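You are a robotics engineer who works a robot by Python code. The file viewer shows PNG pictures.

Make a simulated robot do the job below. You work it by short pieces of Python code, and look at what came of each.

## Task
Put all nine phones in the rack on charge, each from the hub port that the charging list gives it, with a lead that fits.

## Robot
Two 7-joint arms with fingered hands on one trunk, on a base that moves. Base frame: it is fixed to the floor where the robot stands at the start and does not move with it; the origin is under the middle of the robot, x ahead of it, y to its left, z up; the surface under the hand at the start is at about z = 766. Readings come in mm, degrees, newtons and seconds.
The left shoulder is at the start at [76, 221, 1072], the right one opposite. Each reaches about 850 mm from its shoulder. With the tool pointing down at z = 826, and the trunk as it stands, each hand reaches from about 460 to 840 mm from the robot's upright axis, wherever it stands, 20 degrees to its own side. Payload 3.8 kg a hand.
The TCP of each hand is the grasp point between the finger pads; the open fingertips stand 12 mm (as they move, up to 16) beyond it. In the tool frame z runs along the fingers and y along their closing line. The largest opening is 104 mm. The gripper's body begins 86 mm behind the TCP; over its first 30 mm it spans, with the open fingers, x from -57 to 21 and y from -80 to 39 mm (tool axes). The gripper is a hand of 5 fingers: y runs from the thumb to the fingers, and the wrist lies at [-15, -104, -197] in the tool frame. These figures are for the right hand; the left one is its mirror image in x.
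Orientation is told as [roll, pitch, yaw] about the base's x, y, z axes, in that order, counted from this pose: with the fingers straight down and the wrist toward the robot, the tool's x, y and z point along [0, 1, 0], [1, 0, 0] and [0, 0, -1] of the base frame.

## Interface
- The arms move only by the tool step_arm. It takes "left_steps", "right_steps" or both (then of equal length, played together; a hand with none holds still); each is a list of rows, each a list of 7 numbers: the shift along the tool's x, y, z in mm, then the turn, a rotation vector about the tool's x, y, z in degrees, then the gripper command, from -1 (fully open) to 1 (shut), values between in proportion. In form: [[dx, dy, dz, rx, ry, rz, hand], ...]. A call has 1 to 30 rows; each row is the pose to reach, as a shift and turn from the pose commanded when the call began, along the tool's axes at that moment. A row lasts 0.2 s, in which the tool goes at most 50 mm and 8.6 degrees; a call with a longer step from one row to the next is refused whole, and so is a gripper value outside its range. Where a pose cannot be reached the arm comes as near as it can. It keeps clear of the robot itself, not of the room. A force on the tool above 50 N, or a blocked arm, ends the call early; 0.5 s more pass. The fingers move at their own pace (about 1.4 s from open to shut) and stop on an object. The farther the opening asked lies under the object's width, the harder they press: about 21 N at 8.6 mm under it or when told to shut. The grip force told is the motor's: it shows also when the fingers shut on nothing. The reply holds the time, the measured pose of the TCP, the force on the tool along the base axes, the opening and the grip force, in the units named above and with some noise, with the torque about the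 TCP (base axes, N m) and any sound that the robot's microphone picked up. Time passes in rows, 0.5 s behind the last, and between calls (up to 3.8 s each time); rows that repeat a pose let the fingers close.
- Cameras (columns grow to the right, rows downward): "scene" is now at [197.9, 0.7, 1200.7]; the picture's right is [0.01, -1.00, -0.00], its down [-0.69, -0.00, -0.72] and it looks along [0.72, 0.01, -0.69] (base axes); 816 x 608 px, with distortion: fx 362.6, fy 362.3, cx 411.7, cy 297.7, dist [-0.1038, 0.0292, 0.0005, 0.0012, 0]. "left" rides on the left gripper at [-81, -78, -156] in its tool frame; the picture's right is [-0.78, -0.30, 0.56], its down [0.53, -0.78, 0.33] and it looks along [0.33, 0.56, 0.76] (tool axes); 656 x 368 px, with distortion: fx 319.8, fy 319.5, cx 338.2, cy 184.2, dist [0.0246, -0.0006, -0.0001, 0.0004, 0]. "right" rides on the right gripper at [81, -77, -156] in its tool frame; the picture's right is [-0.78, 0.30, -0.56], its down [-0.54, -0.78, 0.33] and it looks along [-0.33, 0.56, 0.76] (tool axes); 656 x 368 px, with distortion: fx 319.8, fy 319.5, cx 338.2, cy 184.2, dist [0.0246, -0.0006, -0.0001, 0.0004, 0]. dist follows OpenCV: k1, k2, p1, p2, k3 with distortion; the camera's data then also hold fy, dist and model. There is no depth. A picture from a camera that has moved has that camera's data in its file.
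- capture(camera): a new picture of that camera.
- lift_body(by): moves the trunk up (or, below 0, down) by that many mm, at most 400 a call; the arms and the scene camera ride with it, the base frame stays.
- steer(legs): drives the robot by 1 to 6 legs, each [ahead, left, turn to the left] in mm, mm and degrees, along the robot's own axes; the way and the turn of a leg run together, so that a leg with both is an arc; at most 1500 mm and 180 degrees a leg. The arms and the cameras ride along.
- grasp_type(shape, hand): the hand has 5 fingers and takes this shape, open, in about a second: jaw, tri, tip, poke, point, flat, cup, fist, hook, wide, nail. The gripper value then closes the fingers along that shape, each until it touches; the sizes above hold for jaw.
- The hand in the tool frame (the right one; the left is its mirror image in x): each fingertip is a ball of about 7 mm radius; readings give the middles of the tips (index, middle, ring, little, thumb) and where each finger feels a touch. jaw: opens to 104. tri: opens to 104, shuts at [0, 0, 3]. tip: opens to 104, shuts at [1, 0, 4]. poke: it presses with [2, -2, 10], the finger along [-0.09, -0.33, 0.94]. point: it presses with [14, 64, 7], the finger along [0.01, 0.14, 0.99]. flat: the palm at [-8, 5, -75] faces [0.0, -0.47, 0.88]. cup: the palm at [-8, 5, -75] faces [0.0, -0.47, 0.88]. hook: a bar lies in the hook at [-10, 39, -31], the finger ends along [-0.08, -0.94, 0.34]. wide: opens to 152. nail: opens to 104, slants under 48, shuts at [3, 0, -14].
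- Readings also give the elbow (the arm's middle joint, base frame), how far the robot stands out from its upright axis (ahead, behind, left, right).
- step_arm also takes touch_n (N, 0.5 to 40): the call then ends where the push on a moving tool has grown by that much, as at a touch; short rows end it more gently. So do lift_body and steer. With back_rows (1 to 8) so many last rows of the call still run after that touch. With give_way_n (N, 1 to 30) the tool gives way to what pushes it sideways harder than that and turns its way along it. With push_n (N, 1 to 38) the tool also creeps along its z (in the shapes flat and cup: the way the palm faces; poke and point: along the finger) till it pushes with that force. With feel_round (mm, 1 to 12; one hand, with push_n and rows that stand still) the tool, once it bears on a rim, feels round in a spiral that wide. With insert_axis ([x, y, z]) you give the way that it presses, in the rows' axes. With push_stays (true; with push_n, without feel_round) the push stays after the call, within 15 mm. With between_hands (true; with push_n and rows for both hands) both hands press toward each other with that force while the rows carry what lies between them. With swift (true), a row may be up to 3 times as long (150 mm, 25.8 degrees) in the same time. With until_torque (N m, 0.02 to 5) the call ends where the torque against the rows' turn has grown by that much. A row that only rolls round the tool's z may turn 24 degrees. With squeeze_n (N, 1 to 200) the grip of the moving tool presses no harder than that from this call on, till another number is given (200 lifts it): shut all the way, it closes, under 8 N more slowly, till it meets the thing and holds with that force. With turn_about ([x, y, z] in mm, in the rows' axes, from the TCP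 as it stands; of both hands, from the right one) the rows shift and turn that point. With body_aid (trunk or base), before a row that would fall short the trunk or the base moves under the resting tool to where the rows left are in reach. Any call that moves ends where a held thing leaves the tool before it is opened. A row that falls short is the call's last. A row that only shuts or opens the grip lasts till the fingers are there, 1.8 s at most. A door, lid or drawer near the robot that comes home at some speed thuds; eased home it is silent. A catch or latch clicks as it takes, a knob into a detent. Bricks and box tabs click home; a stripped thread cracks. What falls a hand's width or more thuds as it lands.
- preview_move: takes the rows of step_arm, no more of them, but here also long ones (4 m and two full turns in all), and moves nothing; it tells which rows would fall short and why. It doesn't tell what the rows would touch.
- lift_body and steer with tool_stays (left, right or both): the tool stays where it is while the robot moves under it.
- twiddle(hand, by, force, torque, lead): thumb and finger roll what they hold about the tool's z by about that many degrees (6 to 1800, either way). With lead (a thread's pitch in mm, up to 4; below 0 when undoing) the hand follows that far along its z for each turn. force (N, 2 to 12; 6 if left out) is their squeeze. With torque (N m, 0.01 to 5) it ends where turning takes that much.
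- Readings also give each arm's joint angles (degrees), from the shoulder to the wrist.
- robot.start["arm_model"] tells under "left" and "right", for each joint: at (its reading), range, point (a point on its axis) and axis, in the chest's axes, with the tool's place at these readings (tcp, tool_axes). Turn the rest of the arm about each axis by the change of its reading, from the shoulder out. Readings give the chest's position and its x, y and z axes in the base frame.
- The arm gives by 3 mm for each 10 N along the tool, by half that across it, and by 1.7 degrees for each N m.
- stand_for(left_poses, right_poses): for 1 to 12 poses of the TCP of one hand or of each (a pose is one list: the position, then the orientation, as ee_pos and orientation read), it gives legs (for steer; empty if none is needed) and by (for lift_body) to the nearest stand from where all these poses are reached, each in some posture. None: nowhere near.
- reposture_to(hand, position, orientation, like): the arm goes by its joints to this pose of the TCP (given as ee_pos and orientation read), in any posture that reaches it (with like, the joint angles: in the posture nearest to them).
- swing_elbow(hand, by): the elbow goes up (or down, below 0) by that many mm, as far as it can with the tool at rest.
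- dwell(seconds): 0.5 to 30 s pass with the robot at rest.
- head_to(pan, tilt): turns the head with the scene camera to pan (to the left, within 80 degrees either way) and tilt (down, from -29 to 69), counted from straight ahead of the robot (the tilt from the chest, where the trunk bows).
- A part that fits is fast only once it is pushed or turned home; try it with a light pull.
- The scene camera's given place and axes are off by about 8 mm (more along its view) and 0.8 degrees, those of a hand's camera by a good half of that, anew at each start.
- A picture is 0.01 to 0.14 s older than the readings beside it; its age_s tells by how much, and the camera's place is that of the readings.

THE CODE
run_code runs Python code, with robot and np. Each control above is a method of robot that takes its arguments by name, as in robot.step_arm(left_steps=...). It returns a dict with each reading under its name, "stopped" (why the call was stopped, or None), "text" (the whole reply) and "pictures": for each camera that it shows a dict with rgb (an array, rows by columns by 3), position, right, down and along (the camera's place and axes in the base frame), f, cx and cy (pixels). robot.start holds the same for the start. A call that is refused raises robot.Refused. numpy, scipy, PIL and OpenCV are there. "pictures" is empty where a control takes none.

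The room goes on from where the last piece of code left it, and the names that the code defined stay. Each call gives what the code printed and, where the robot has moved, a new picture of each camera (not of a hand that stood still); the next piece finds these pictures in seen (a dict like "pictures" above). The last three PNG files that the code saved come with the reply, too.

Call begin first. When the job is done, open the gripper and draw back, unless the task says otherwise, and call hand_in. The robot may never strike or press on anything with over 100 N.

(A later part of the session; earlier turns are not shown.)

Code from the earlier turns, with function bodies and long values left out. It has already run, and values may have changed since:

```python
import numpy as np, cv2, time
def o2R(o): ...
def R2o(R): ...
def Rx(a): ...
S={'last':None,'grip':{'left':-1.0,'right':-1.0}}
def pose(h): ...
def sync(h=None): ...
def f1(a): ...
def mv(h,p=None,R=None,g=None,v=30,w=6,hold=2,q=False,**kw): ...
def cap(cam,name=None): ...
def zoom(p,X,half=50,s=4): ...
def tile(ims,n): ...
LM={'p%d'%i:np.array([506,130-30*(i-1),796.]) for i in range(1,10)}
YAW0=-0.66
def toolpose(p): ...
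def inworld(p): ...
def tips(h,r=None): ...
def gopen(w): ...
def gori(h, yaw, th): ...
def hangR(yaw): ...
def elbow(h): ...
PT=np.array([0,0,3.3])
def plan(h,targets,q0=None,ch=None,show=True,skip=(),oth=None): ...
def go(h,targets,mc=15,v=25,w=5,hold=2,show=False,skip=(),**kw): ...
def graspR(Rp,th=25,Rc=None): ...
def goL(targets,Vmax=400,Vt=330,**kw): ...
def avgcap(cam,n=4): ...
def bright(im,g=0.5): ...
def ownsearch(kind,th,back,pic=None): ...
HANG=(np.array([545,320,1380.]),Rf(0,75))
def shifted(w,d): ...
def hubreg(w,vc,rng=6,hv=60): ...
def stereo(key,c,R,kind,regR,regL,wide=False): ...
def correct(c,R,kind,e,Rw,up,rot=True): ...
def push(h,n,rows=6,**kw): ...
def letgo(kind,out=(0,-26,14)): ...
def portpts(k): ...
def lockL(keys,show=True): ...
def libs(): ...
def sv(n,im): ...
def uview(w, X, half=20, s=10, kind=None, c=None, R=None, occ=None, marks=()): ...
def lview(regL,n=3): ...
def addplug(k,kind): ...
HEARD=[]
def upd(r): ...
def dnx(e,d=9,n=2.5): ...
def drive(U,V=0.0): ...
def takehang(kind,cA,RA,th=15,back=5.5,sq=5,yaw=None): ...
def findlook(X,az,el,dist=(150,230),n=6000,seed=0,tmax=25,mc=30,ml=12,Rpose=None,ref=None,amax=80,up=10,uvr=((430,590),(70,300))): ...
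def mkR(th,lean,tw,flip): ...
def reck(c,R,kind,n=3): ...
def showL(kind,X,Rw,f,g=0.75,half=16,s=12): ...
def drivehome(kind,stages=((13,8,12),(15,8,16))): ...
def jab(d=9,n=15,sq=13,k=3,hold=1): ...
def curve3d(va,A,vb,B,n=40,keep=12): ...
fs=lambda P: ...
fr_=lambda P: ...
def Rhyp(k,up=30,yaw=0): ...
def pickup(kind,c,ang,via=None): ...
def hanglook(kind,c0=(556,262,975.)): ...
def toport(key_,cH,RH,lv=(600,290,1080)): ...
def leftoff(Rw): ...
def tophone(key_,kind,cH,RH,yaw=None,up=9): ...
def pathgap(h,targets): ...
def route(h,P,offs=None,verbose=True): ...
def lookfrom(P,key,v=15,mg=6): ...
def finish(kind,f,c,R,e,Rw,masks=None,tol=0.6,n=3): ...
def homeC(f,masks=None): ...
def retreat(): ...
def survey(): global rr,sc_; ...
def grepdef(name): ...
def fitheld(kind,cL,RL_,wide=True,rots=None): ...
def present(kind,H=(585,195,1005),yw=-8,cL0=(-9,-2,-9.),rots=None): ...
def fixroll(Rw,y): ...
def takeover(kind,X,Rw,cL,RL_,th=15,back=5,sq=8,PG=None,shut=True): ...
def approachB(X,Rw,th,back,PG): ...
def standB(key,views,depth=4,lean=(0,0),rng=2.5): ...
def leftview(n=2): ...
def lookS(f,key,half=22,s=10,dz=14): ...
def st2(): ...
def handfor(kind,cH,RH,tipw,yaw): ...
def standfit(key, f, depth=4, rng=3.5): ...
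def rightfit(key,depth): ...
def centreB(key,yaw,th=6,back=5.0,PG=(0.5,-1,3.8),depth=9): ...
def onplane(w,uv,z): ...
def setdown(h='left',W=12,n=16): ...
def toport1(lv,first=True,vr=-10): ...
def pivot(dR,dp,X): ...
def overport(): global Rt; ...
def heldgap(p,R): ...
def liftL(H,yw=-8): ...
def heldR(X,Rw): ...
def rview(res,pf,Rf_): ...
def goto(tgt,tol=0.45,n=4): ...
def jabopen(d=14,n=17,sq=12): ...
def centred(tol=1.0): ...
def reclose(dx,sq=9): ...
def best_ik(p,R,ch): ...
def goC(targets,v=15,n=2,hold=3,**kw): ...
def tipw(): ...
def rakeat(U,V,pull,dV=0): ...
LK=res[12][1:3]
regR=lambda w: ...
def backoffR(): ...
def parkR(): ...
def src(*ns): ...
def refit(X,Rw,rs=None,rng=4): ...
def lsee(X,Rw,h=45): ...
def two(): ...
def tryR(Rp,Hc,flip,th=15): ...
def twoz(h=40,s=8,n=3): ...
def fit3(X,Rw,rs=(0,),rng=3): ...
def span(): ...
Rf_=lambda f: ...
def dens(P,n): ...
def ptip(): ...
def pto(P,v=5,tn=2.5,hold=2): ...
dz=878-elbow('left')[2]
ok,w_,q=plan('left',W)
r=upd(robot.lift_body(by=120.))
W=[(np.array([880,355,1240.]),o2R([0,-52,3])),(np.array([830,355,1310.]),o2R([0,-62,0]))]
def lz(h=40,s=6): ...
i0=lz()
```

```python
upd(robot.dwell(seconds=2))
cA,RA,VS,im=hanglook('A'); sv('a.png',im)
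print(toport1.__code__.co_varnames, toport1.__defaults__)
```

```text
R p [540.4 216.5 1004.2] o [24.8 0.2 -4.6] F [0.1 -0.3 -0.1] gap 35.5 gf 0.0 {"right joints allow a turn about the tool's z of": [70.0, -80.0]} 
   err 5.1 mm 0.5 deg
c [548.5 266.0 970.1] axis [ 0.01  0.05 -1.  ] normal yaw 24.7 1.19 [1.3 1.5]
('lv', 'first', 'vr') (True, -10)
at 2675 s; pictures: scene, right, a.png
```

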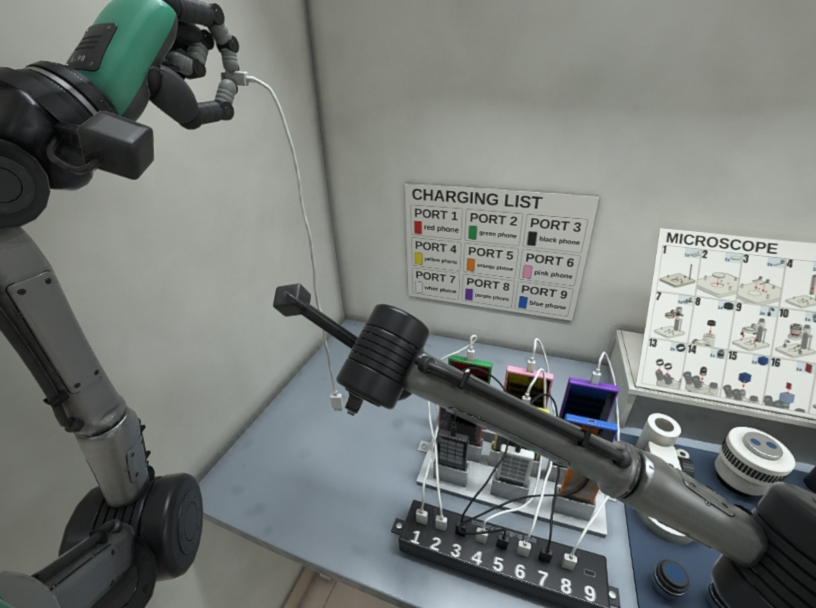

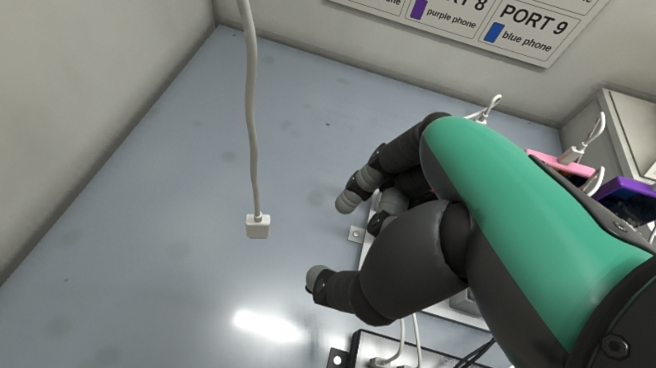

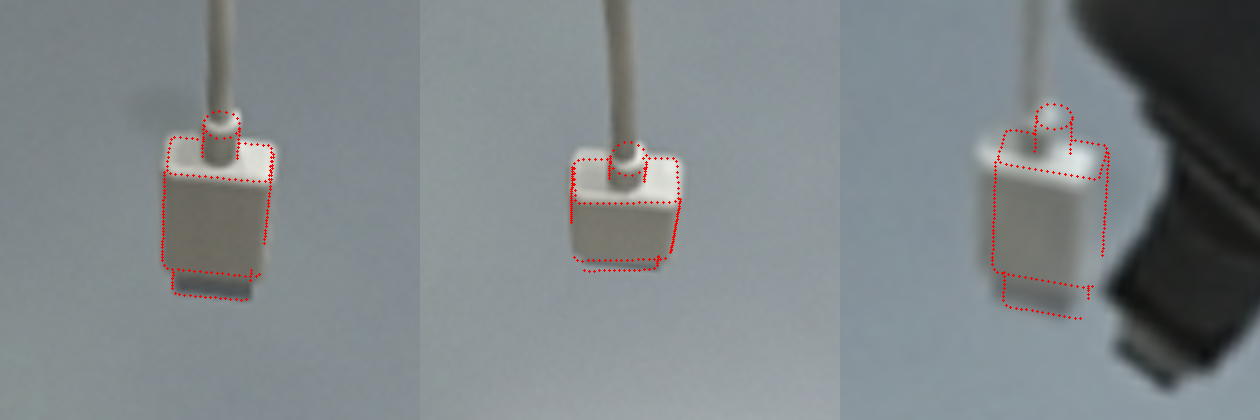

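```python
cH,RH,im=takehang('A',cA,RA,th=12,back=4.5,ymax=86); sv('a.png',im); st2()
import dis
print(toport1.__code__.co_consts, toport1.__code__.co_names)
```

```text
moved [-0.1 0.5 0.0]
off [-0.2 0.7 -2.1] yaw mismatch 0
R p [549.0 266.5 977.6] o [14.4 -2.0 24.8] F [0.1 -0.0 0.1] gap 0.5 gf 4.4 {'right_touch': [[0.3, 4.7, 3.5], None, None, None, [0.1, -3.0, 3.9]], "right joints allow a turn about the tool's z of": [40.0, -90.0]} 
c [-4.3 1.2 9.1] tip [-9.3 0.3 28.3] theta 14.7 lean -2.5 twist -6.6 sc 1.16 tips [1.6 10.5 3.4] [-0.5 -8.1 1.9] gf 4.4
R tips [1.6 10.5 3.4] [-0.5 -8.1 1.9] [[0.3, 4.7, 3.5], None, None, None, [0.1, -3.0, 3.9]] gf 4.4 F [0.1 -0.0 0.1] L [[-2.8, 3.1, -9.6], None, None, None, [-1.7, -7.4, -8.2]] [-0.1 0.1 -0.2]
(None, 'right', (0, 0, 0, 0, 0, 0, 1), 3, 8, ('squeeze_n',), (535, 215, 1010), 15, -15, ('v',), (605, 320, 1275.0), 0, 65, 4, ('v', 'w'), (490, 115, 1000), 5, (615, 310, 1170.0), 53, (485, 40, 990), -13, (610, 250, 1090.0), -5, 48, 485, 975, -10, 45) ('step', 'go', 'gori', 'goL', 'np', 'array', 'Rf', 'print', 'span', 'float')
at 2685 s; pictures: scene, right, a.png
```

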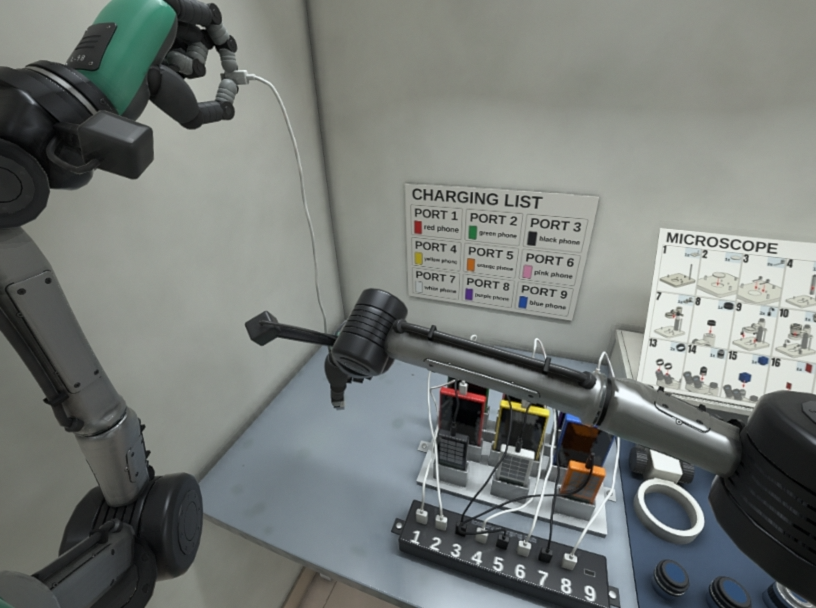

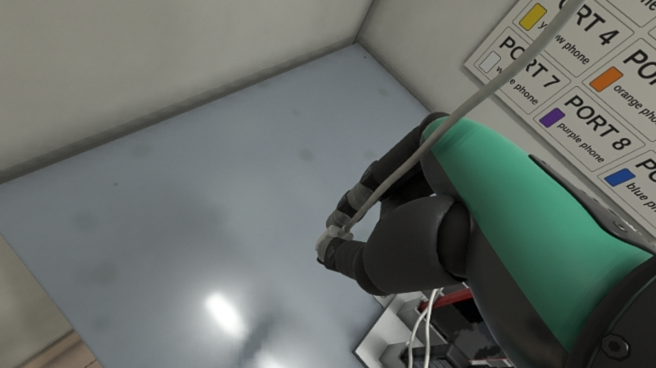

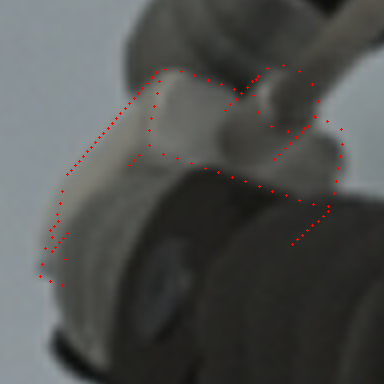

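```python
def span(): return round(float(np.linalg.norm(pose('right')[0]-pose('left')[0])))
key='p9'; T=LM[key]
toport1((605,125,1030),True,-60); st2(); print(span(),f1(pose('left')[0]),f1(pose('right')[0]),f1(elbow('left')))
```

```text
294
362
349
353
228
R tips [1.6 10.5 3.4] [-0.5 -8.1 1.9] [[0.9, 6.1, 4.1], None, None, None, [-0.5, -2.9, 3.8]] gf 8.6 F [0.3 -0.0 -0.0] L [[-3.0, 3.6, -11.6], None, None, None, [-3.0, -8.2, -8.0]] [-0.2 -0.2 0.0]
228 [605.8 125.4 1030.2] [485.1 -60.0 975.2] [146.0 277.6 913.0]
at 2704 s; pictures: scene, right, left
```

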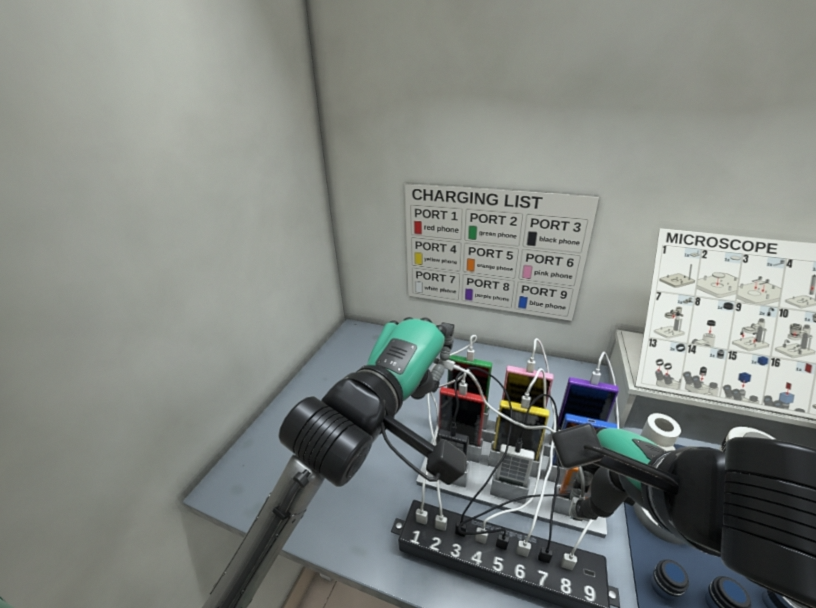

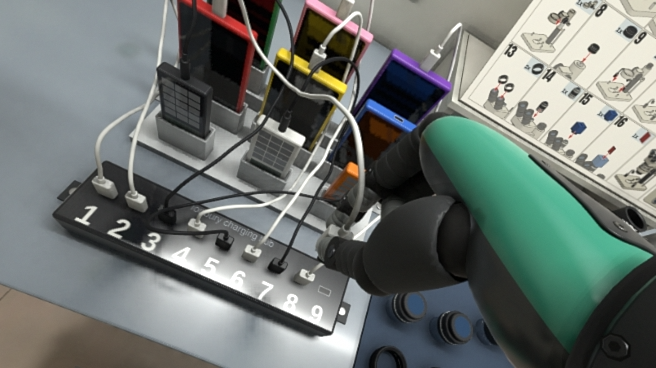

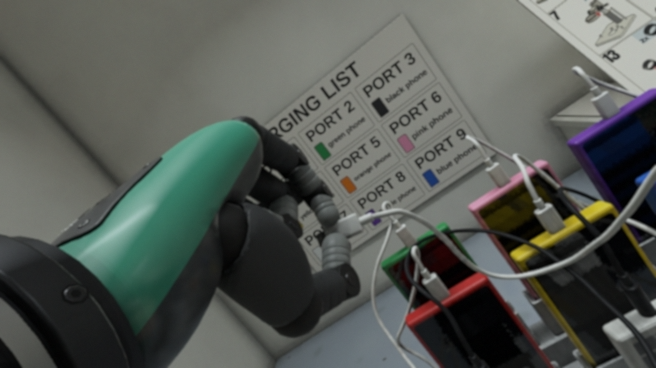

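```python
c2,R2,im=ownsearch('A',12,4.5); sv('b.png',im)
cH=np.array([-2.5,1.0,8.3]); RH=mkR(13.5,-1,-5,1)
overport()
res=findlook(T+[0,0,12],(128,172),(14,36),dist=(150,300),ref=LK,ml=20)
for r_ in res[:8]: print(f1(r_[1]),heldgap(r_[1],r_[2]),round(float(np.linalg.norm(r_[1]-pose('right')[0]))))
```

```text
c [-4.0 1.2 9.2] tip [-9.1 -0.4 28.3] theta 14.8 lean -4.5 twist -6.6 sc 1.39 tips [1.6 10.5 3.4] [-0.5 -8.1 1.9] gf 8.6
[13.5 -1.0 -5.7]
lead gap 7
301
321 [ 0.41 -0.28 -0.15]
100 [554.1 -29.6 899.1] [57.9 -26.5 -68.0] [ -3  13 -41 118 -40 -27  -6] uv [542.  73.] d 183 az 148 el 21 arm 25 lead 21
105 [537.5 -43.8 901.8] [34.0 -41.6 -55.1] [ -6  12 -38 120 -29 -22   6] uv [561. 210.] d 206 az 155 el 30 arm 28 lead 23
105 [527.3 -19.7 889.8] [41.7 -29.4 -54.0] [ -8  10 -40 123 -36 -35  -2] uv [526. 120.] d 212 az 155 el 27 arm 25 lead 26
106 [491.7 -37.3 875.5] [33.5 -33.4 -47.4] [-19   5 -39 123 -43 -29   3] uv [474. 170.] d 233 az 165 el 24 arm 29 lead 42
107 [491.6 2.2 888.9] [27.7 -36.4 -29.9] [-31 -10 -34 126 -59 -24  11] uv [554. 135.] d 231 az 165 el 29 arm 28 lead 32
[554.1 -29.6 899.1] 14 113
[537.5 -43.8 901.8] 40 98
[527.3 -19.7 889.8] 25 108
[491.7 -37.3 875.5] 41 84
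[491.6 2.2 888.9] 47 126
[546.4 -44.6 898.9] 22 99
[490.8 18.7 899.2] 53 145
[502.4 -1.9 887.9] 40 121
at 2709 s; pictures: scene, right, b.png
```

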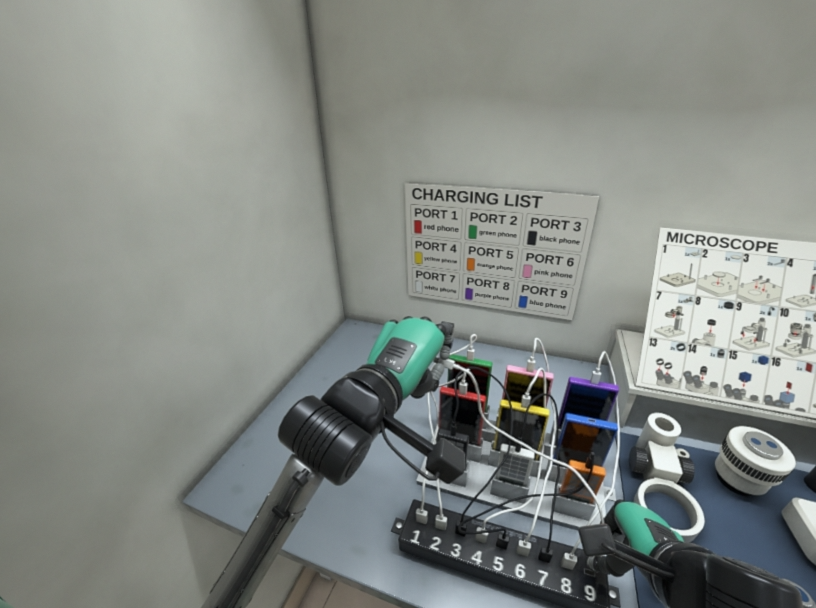

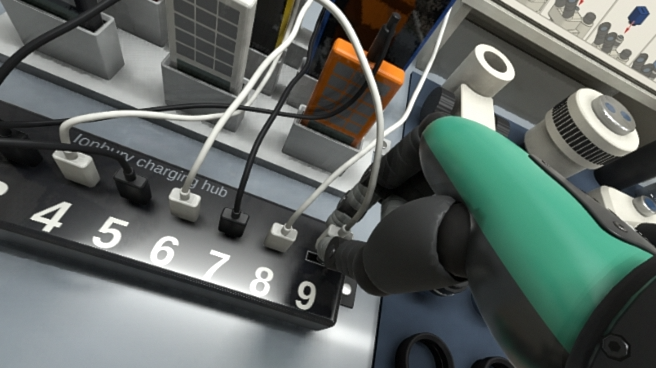

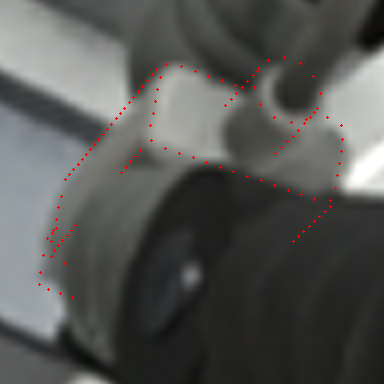

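```python
print(f1(LK[0]),f1(R2o(LK[1])), res[6][5:], res[6][4])
LK9=(res[6][1],res[6][2]); b=route('left',LK9); plan('left',b[1])
goL(b[1],v=10,w=4,hold=4); st2()
regR=lambda w:hubreg(w,T[1]); regL,im0=lockL(['p9'])
out=stereo(key,cH,RH,'A',regR,regL,wide=True); sv('a.png',out[4])
```

```text
[491.1 48.5 899.2] [33.4 -37.4 -38.2] (244, 158, 27, 31, 32) [573. 109.]
route via [] lead gap 32 clear 31
[490.8 18.7 899.2] q [-27   2 -34 130 -54 -25  11] e0/0 el [ -3 217 940] palm-o.cam:31 cam-o.cam:49 thumb-pl_p4:68 
R tips [1.6 10.5 3.4] [-0.5 -8.1 1.9] [[0.7, 4.4, 4.4], None, None, None, [-0.6, -3.3, 3.7]] gf 8.2 F [0.2 0.3 -0.1] L [[-2.2, 3.2, -11.2], None, None, None, [-2.4, -8.9, -8.0]] [-0.0 0.1 -0.0]
left lock [-0.3 0.8 -1.1] 0.29
tip-socket [-0.9 0.7 13.7] tilt [-6.3 0.3] yaw -1.4 | sc 1.22 [0.0 0.0] reg R [-0.8 -0.6] 0.55 L [-0.3 0.8] 0.29 | c [-3.2 -0.2 8.3]  theta 13.9 lean -7.4 twist -3.8
at 2714 s; pictures: scene, left, a.png
```

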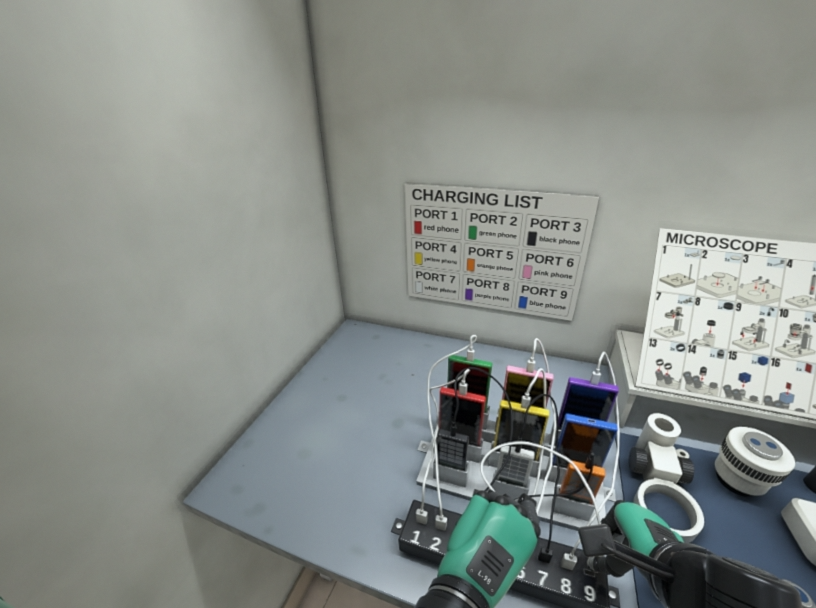

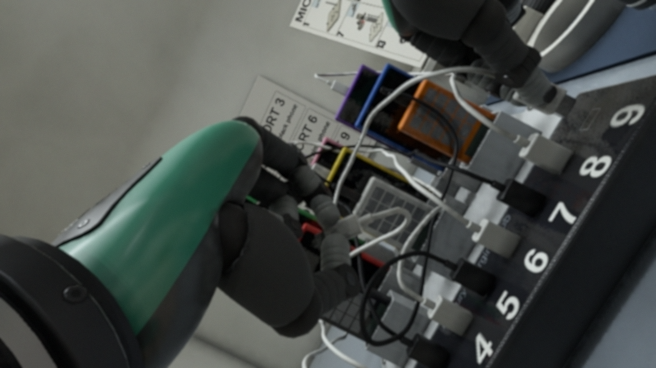

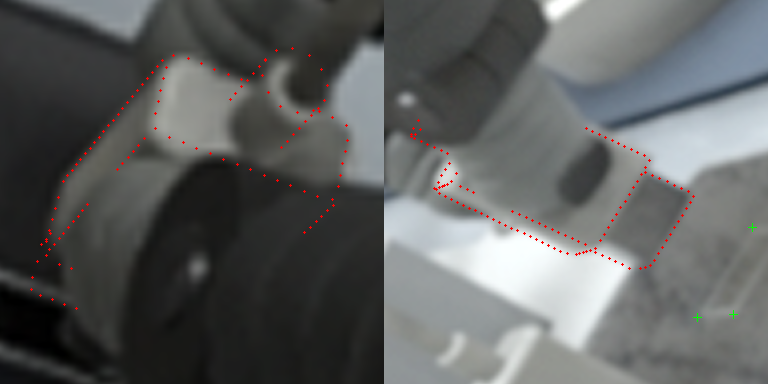

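```python
cS,RS,e,Rw,_=out
w=lview(regL,6); w2=dict(w); g=w['rgb'].astype(float); 
at=LM[key]+[0,0,10]
im1=uview(w,at,26,10,'A',toolpose(cap('right'))[0]+toolpose(cap('right'))[1]@cS,Rw,None,portpts(key)); im2=uview(w,at,26,10)
im2=np.clip((im2.astype(float)-70)*2.2,0,255).astype(np.uint8)
r=avgcap('right',4); wr=inworld(r); d,sc=regR(wr); wr=shifted(wr,d); wr['rgb']=bright(wr['rgb'],0.6)
im3=uview(wr,at,26,10,marks=portpts(key))
sv('a.png',tile([im1,im2,im3],3)); src('stereo','hubreg','lockL')
```

```text
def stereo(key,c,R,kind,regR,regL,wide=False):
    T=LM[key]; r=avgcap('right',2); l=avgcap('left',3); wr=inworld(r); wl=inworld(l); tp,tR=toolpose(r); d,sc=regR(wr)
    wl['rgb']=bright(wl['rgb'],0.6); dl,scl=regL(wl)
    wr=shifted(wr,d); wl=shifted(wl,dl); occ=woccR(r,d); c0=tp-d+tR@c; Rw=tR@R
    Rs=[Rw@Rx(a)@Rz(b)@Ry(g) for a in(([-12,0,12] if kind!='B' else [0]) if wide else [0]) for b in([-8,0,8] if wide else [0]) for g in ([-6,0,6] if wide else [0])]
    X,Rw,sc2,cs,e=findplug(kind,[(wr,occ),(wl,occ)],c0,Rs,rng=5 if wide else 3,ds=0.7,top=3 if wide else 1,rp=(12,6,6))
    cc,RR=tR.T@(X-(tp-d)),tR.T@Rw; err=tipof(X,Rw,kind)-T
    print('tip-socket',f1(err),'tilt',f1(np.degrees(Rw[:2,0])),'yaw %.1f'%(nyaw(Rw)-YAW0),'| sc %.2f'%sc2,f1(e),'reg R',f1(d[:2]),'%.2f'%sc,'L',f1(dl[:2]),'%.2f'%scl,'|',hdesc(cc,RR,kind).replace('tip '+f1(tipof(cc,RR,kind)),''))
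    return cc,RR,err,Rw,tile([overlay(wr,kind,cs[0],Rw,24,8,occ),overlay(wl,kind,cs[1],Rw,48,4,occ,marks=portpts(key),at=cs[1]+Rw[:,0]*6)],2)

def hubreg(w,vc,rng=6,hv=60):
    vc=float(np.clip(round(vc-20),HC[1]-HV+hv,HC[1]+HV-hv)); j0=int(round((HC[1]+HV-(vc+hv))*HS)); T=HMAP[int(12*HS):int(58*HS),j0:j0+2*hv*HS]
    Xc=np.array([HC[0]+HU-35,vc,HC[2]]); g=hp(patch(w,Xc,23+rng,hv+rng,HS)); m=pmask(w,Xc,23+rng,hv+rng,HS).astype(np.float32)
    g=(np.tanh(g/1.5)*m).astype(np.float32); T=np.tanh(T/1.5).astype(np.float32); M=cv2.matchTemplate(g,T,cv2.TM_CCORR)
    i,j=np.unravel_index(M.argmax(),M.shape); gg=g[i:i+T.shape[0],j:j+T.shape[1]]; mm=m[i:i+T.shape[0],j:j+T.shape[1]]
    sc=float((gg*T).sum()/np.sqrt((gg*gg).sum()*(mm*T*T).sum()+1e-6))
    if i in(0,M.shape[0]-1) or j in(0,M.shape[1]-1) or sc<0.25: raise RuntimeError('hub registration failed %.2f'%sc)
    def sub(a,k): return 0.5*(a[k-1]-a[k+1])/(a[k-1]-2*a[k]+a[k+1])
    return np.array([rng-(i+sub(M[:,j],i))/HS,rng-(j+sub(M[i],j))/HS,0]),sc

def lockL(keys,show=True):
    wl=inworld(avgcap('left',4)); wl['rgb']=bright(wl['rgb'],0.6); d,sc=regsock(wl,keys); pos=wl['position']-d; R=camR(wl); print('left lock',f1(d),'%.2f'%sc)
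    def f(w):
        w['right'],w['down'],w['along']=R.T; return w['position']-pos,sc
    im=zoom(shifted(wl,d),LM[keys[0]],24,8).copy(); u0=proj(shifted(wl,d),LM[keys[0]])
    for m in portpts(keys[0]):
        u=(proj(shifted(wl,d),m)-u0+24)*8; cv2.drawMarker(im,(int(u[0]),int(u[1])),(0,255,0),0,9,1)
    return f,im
at 2714 s; pictures: a.png
```

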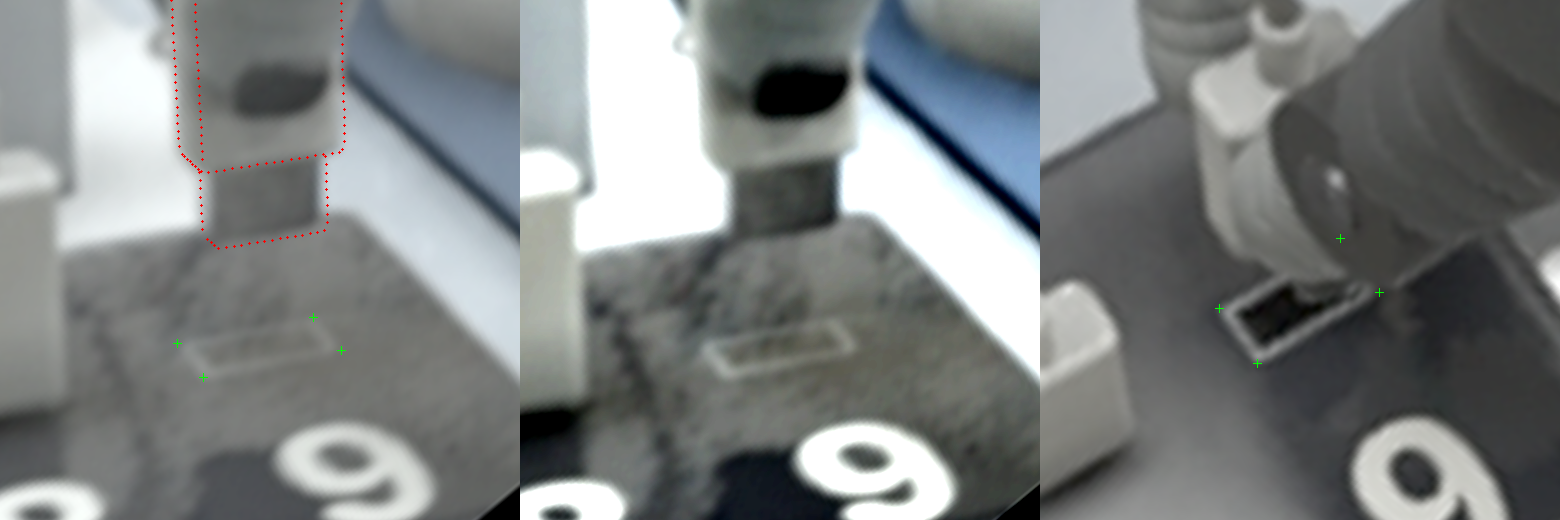

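```python
cH=np.array([-3.3,0.2,8.5]); RH=mkR(14,-5,-4,1)
X,Rw,e=reck(cH,RH,'A'); correct(cH,RH,'A',e,Rw,6)
out=stereo(key,cH,RH,'A',regR,regL,wide=False); sv('a.png',out[4])
```

```text
reckoned tip-socket [0.3 0.5 13.5] tilt [-4.0 -0.0] F [0.2 0.3 -0.1]
tip-socket [0.2 -0.1 6.4] tilt [0.9 -0.4] yaw -4.6 | sc 1.24 [0.3 0.4] reg R [-0.6 -1.0] 0.70 L [-0.3 0.9] 0.29 | c [-4.6 1.5 10.4]  theta 14.2 lean -4.2 twist 0.8
at 2716 s; pictures: scene, right, a.png
```

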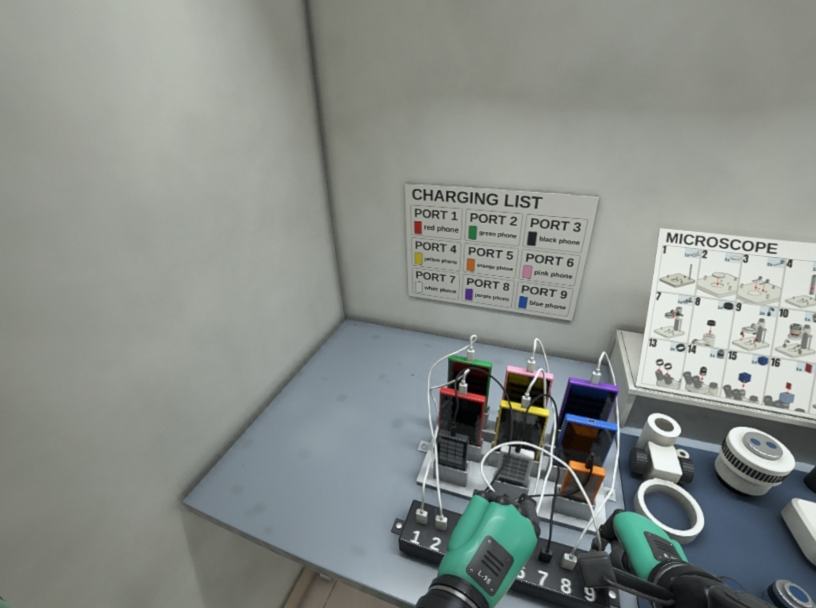

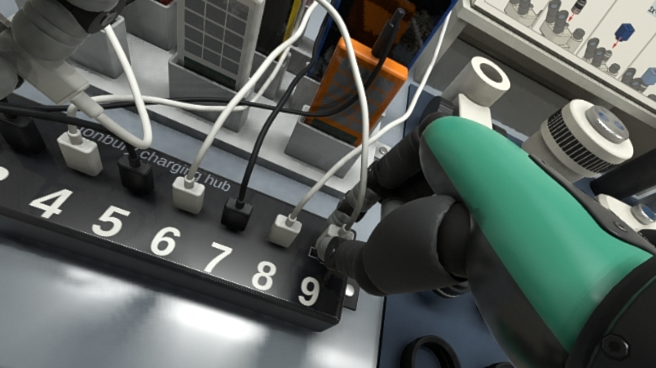

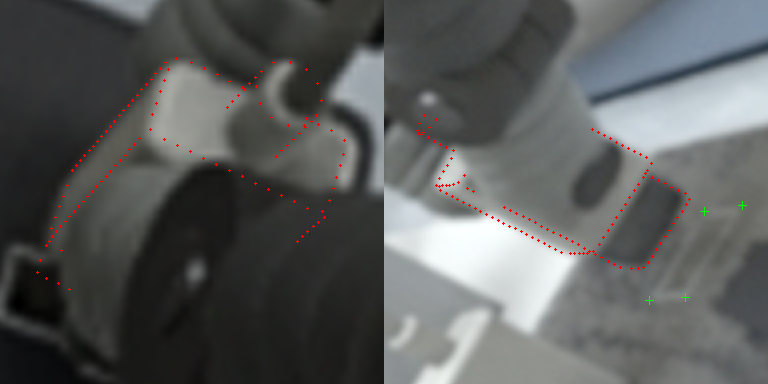

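```python
cH,RH,e,Rw=out[:4]; RHm=mkR(14.2,-4.5,-2,1)
p,Rc=pose('right'); correct(cH,RHm,'A',e,Rc@RHm,2.8,rot=True)
out=stereo(key,cH,RHm,'A',regR,regL,wide=False); cH,RH,e,Rw=out[:4]
if np.linalg.norm(e[:2])>0.8:
    correct(cH,RH,'A',e,Rw,2.2,rot=False); out=stereo(key,cH,RH,'A',regR,regL,wide=False); cH,RH,e,Rw=out[:4]
r=dnx(e*0.6); r=push('right',4,4); X,Rw,e=reck(cH,RH,'A'); sv('a.png',showL('A',X,Rw,regL)); st2()
```

```text
tip-socket [0.2 -0.9 2.0] tilt [1.6 -1.1] yaw -2.2 | sc 1.25 [0.3 0.3] reg R [-1.2 -0.1] 0.69 L [-0.3 1.1] 0.29 | c [-4.6 1.9 10.3]  theta 14.8 lean -3.4 twist -1.6
tip-socket [-0.0 -0.1 2.2] tilt [1.2 -1.3] yaw 0.8 | sc 1.24 [0.1 0.1] reg R [-0.5 -1.1] 0.69 L [-0.4 0.9] 0.29 | c [-4.8 1.9 10.0]  theta 15.0 lean -3.8 twist -4.6
reckoned tip-socket [1.3 0.3 -4.0] tilt [1.3 -1.2] F [-0.2 -0.4 2.6]
R tips [1.6 10.5 3.4] [-0.5 -8.1 1.9] [[1.3, 6.1, 3.6], None, None, None, [-0.1, -2.1, 2.7]] gf 7.9 F [-0.2 -0.4 2.6] L [[-3.8, 2.8, -10.6], None, None, None, [-3.1, -8.3, -7.9]] [-0.1 -0.1 0.2]
at 2722 s; pictures: scene, right, a.png
```

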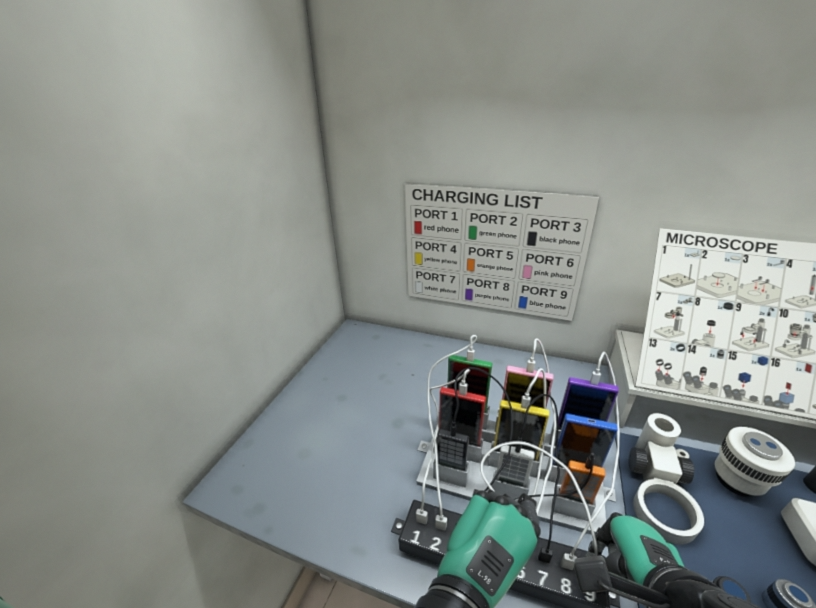

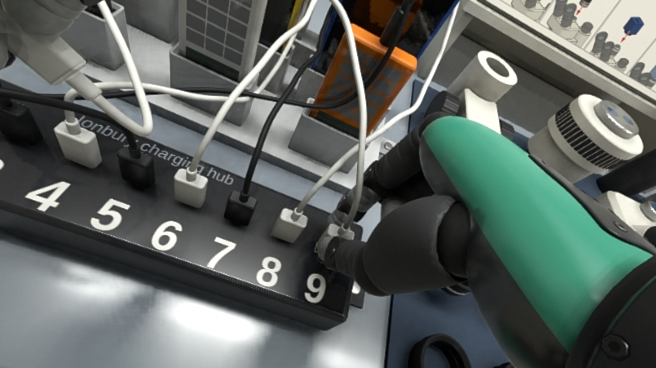

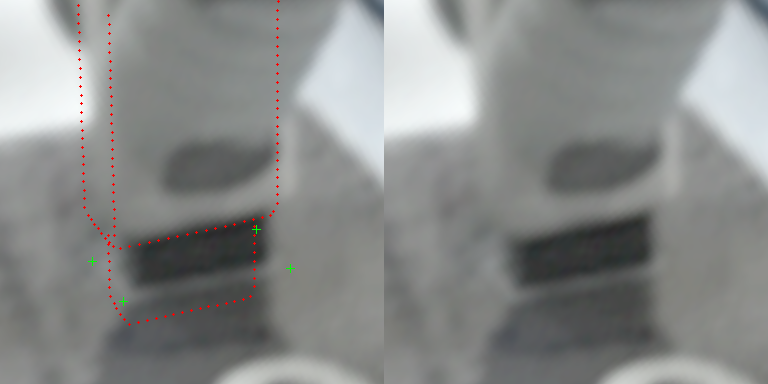

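```python
ok=drivehome('A'); print(ok,HEARD[-2:]); X,Rw,e=reck(cH,RH,'A'); sv('a.png',showL('A',X,Rw,regL)); st2()
```

```text
HEARD 2723.3 snap
F [-0.2 1.3 8.1] z 815.8 tips [1.7 9.5 5.2] [0.3 -6.5 3.2]
True [(2496.0, 'snap'), (2723.3, 'snap')]
reckoned tip-socket [1.9 0.9 -10.8] tilt [1.6 -1.1] F [-0.2 1.3 8.1]
R tips [1.7 9.5 5.2] [0.3 -6.5 3.2] [[0.7, 5.5, 4.5], None, None, None, [-0.7, -1.7, 3.0]] gf 12.5 F [-0.2 1.3 8.1] L [[-2.5, 2.9, -10.9], None, None, None, [-3.7, -8.8, -7.7]] [0.1 0.0 -0.2]
at 2723 s; pictures: scene, right, a.png
```

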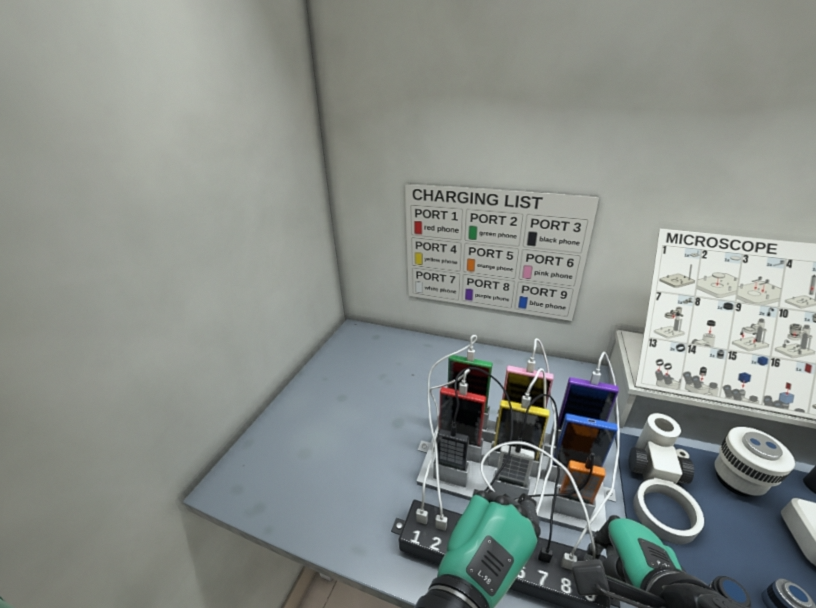

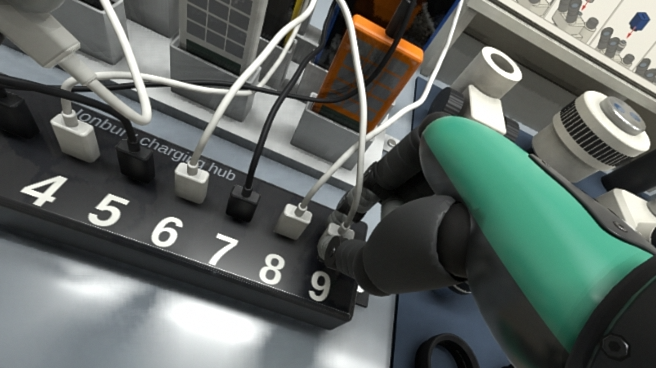

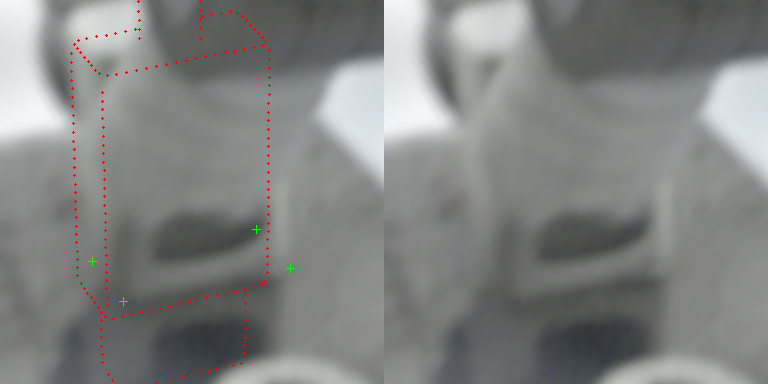

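```python
letgo('A'); addplug(key,'A'); i0=showL('A',LM[key]+[0,0,11.4],hangR(YAW0),regL,half=22,s=8)
p,R=pose('right'); go('right',(p+[-15,-25,50],R),v=10,hold=0); parkR(); st2()
sv('a.png',i0)
```

```text
let go, F before [0.1 0.5 -0.1] after [-0.4 0.5 0.0]
R tips [-1.0 16.8 3.5] [-0.7 -19.2 3.0] None gf 0.0 F [-0.1 -0.1 -0.4] L [[-3.0, 2.3, -11.7], None, None, None, [-3.5, -8.3, -8.2]] [-0.3 -0.2 0.3]
at 2734 s; pictures: scene, right, a.png
```

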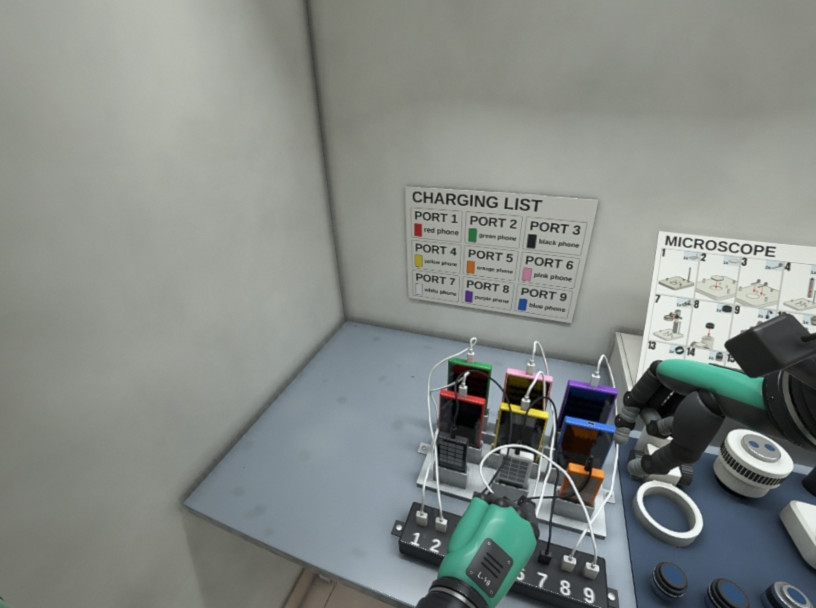

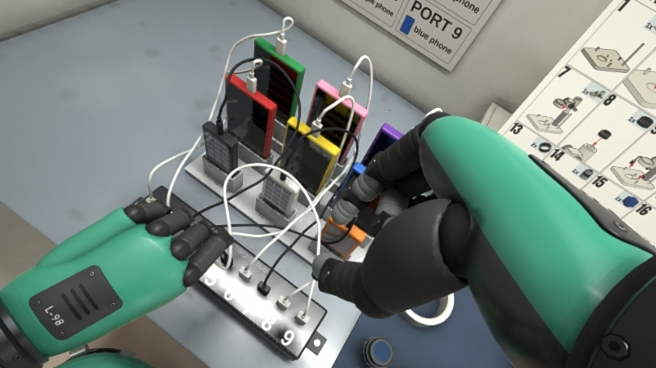

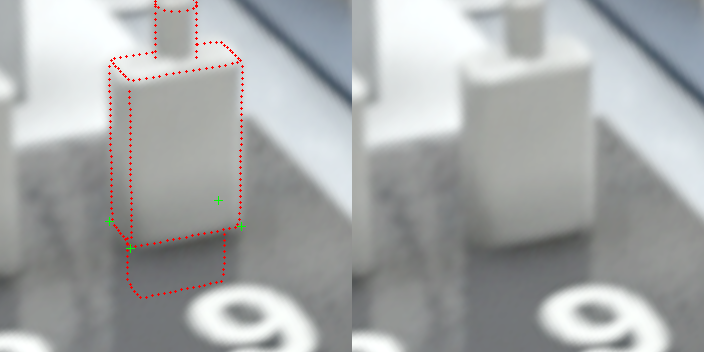

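```python
H=np.array([588,120,1035.]); liftL(H); st2()
X,Rw,cL,RL_,im=present('C',H,-8); sv('a.png',im); st2(); print(elbow('left'))
```

```text
gap 40
[520.0 59.2 960.2] q [-17  17 -27 138 -29 -35  35] e0/0 el [ 50 295 933] thumb-pl_p4:75 thumb-pl_p3:78 thumb-pl_p5:79 
[595.1 119.7 1026.0] q [ -7  14  -7 132  11 -32  61] e0/0 el [ 99 292 923] thumb-pl_black:96 index-pl_red:97 index-pl_black:98 
R tips [-1.0 16.8 3.5] [-0.7 -19.2 3.0] None gf 0.1 F [0.4 -0.6 -0.4] L [[-3.2, 3.5, -10.7], None, None, None, [-2.6, -8.0, -7.4]] [-0.1 0.4 0.3]
held: in left c [-10.3 -2.4 -9.4] axis [ 0.96 -0.02 -0.29] width [-0.02  0.99 -0.13] sc 1.10 [0.2 0.2]
R tips [-0.6 24.8 3.6] [-0.1 -27.2 3.1] None gf 0.0 F [-0.3 0.3 -0.1] L [[-3.9, 3.4, -12.0], None, None, None, [-2.6, -8.3, -8.7]] [-0.3 0.1 0.2]
[ 99.92 289.02 919.9 ]
at 2748 s; pictures: scene, right, left, a.png
```

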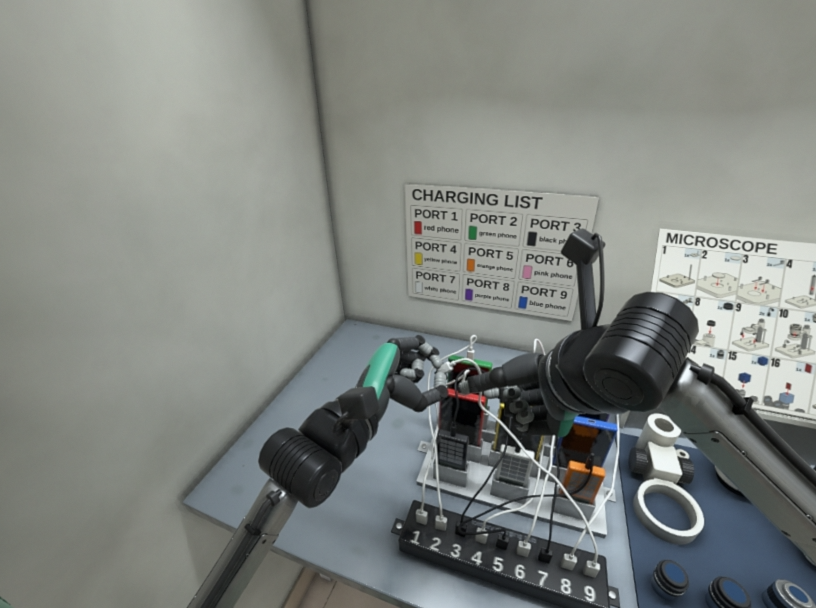

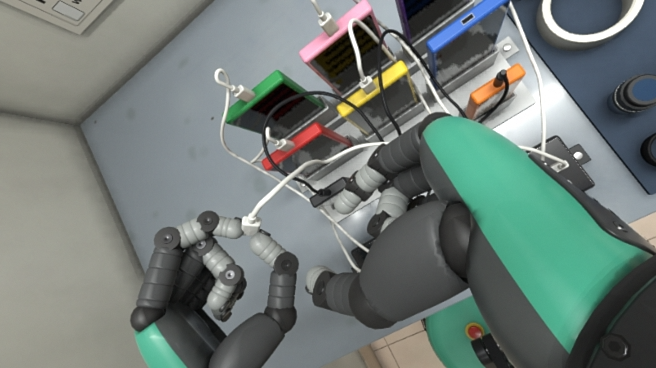

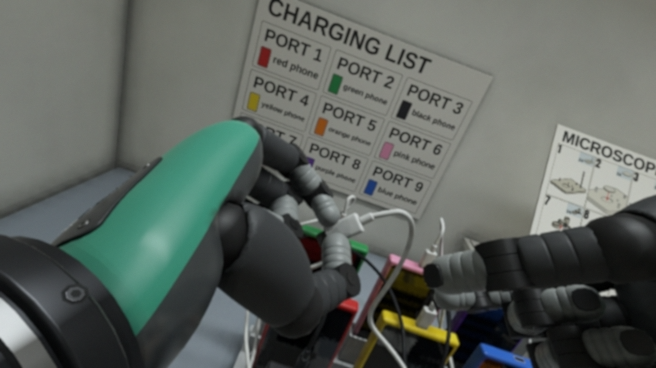

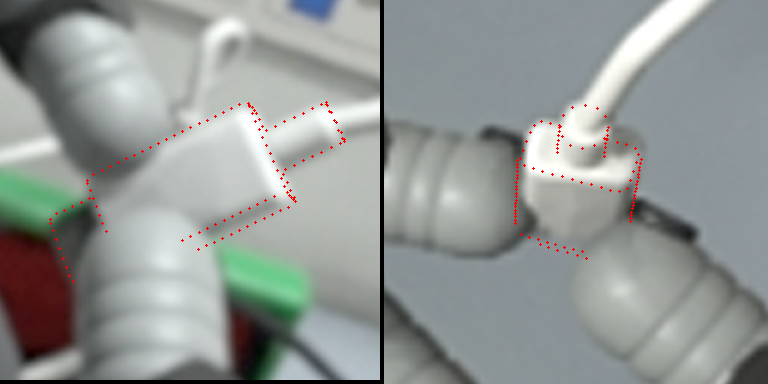

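```python
Rw=Rw@Rx(-8); RL_=RL_@Rx(-8)
Rg=graspR(Rw,17); gp=X-Rw[:,0]*5
plan('right',[(gp-Rg@PT-Rg@[18,0,14],Rg),(gp-Rg@PT,Rg)],skip=('index','thumb'))
mv('right',g=gopen(28),hold=2,q=True,squeeze_n=200)
go('right',(gp-Rg@PT-Rg@[18,0,14],Rg),skip=('index','thumb'),v=8,hold=4,mc=8)
l=cap('left'); tpl,tRl=toolpose(l)
X,Rw,im=fit3(tpl+tRl@cL,tRl@RL_,(-10,0,10),rng=3); sv('a.png',im); st2()
```

```text
[576.6 93.5 1037.7] q [ 53  22 -51 114  39 -81 121] e0/0 el [ 353 -307 1031] curl-o.thumb:48 index-pl_yellow:95 index-pl_red:96 
[588.2 112.5 1042.6] q [ 56  18 -52 110  38 -81 121] e0/0 el [ 364 -287 1036] curl-o.thumb:37 index-pl_red:90 curl-pl_red:100 
fit [589.3 118.7 1036.7] sc 1.12 [0.4 0.4] | left c [-9.8 -1.6 -8.1] ax [ 0.96  0.01 -0.28] w [-0.05  0.99 -0.13] | right c [17.0 1.5 23.7] ax [-0.27  0.01  0.96] w [0.96 0.13 0.26]
R tips [-0.3 19.8 4.5] [-0.3 -21.0 2.1] None gf 0.0 F [-0.3 0.2 -0.1] L [[-4.3, 3.0, -11.9], None, None, None, [-1.9, -8.4, -7.8]] [0.5 0.1 -0.2]
at 2751 s; pictures: scene, right, a.png
```

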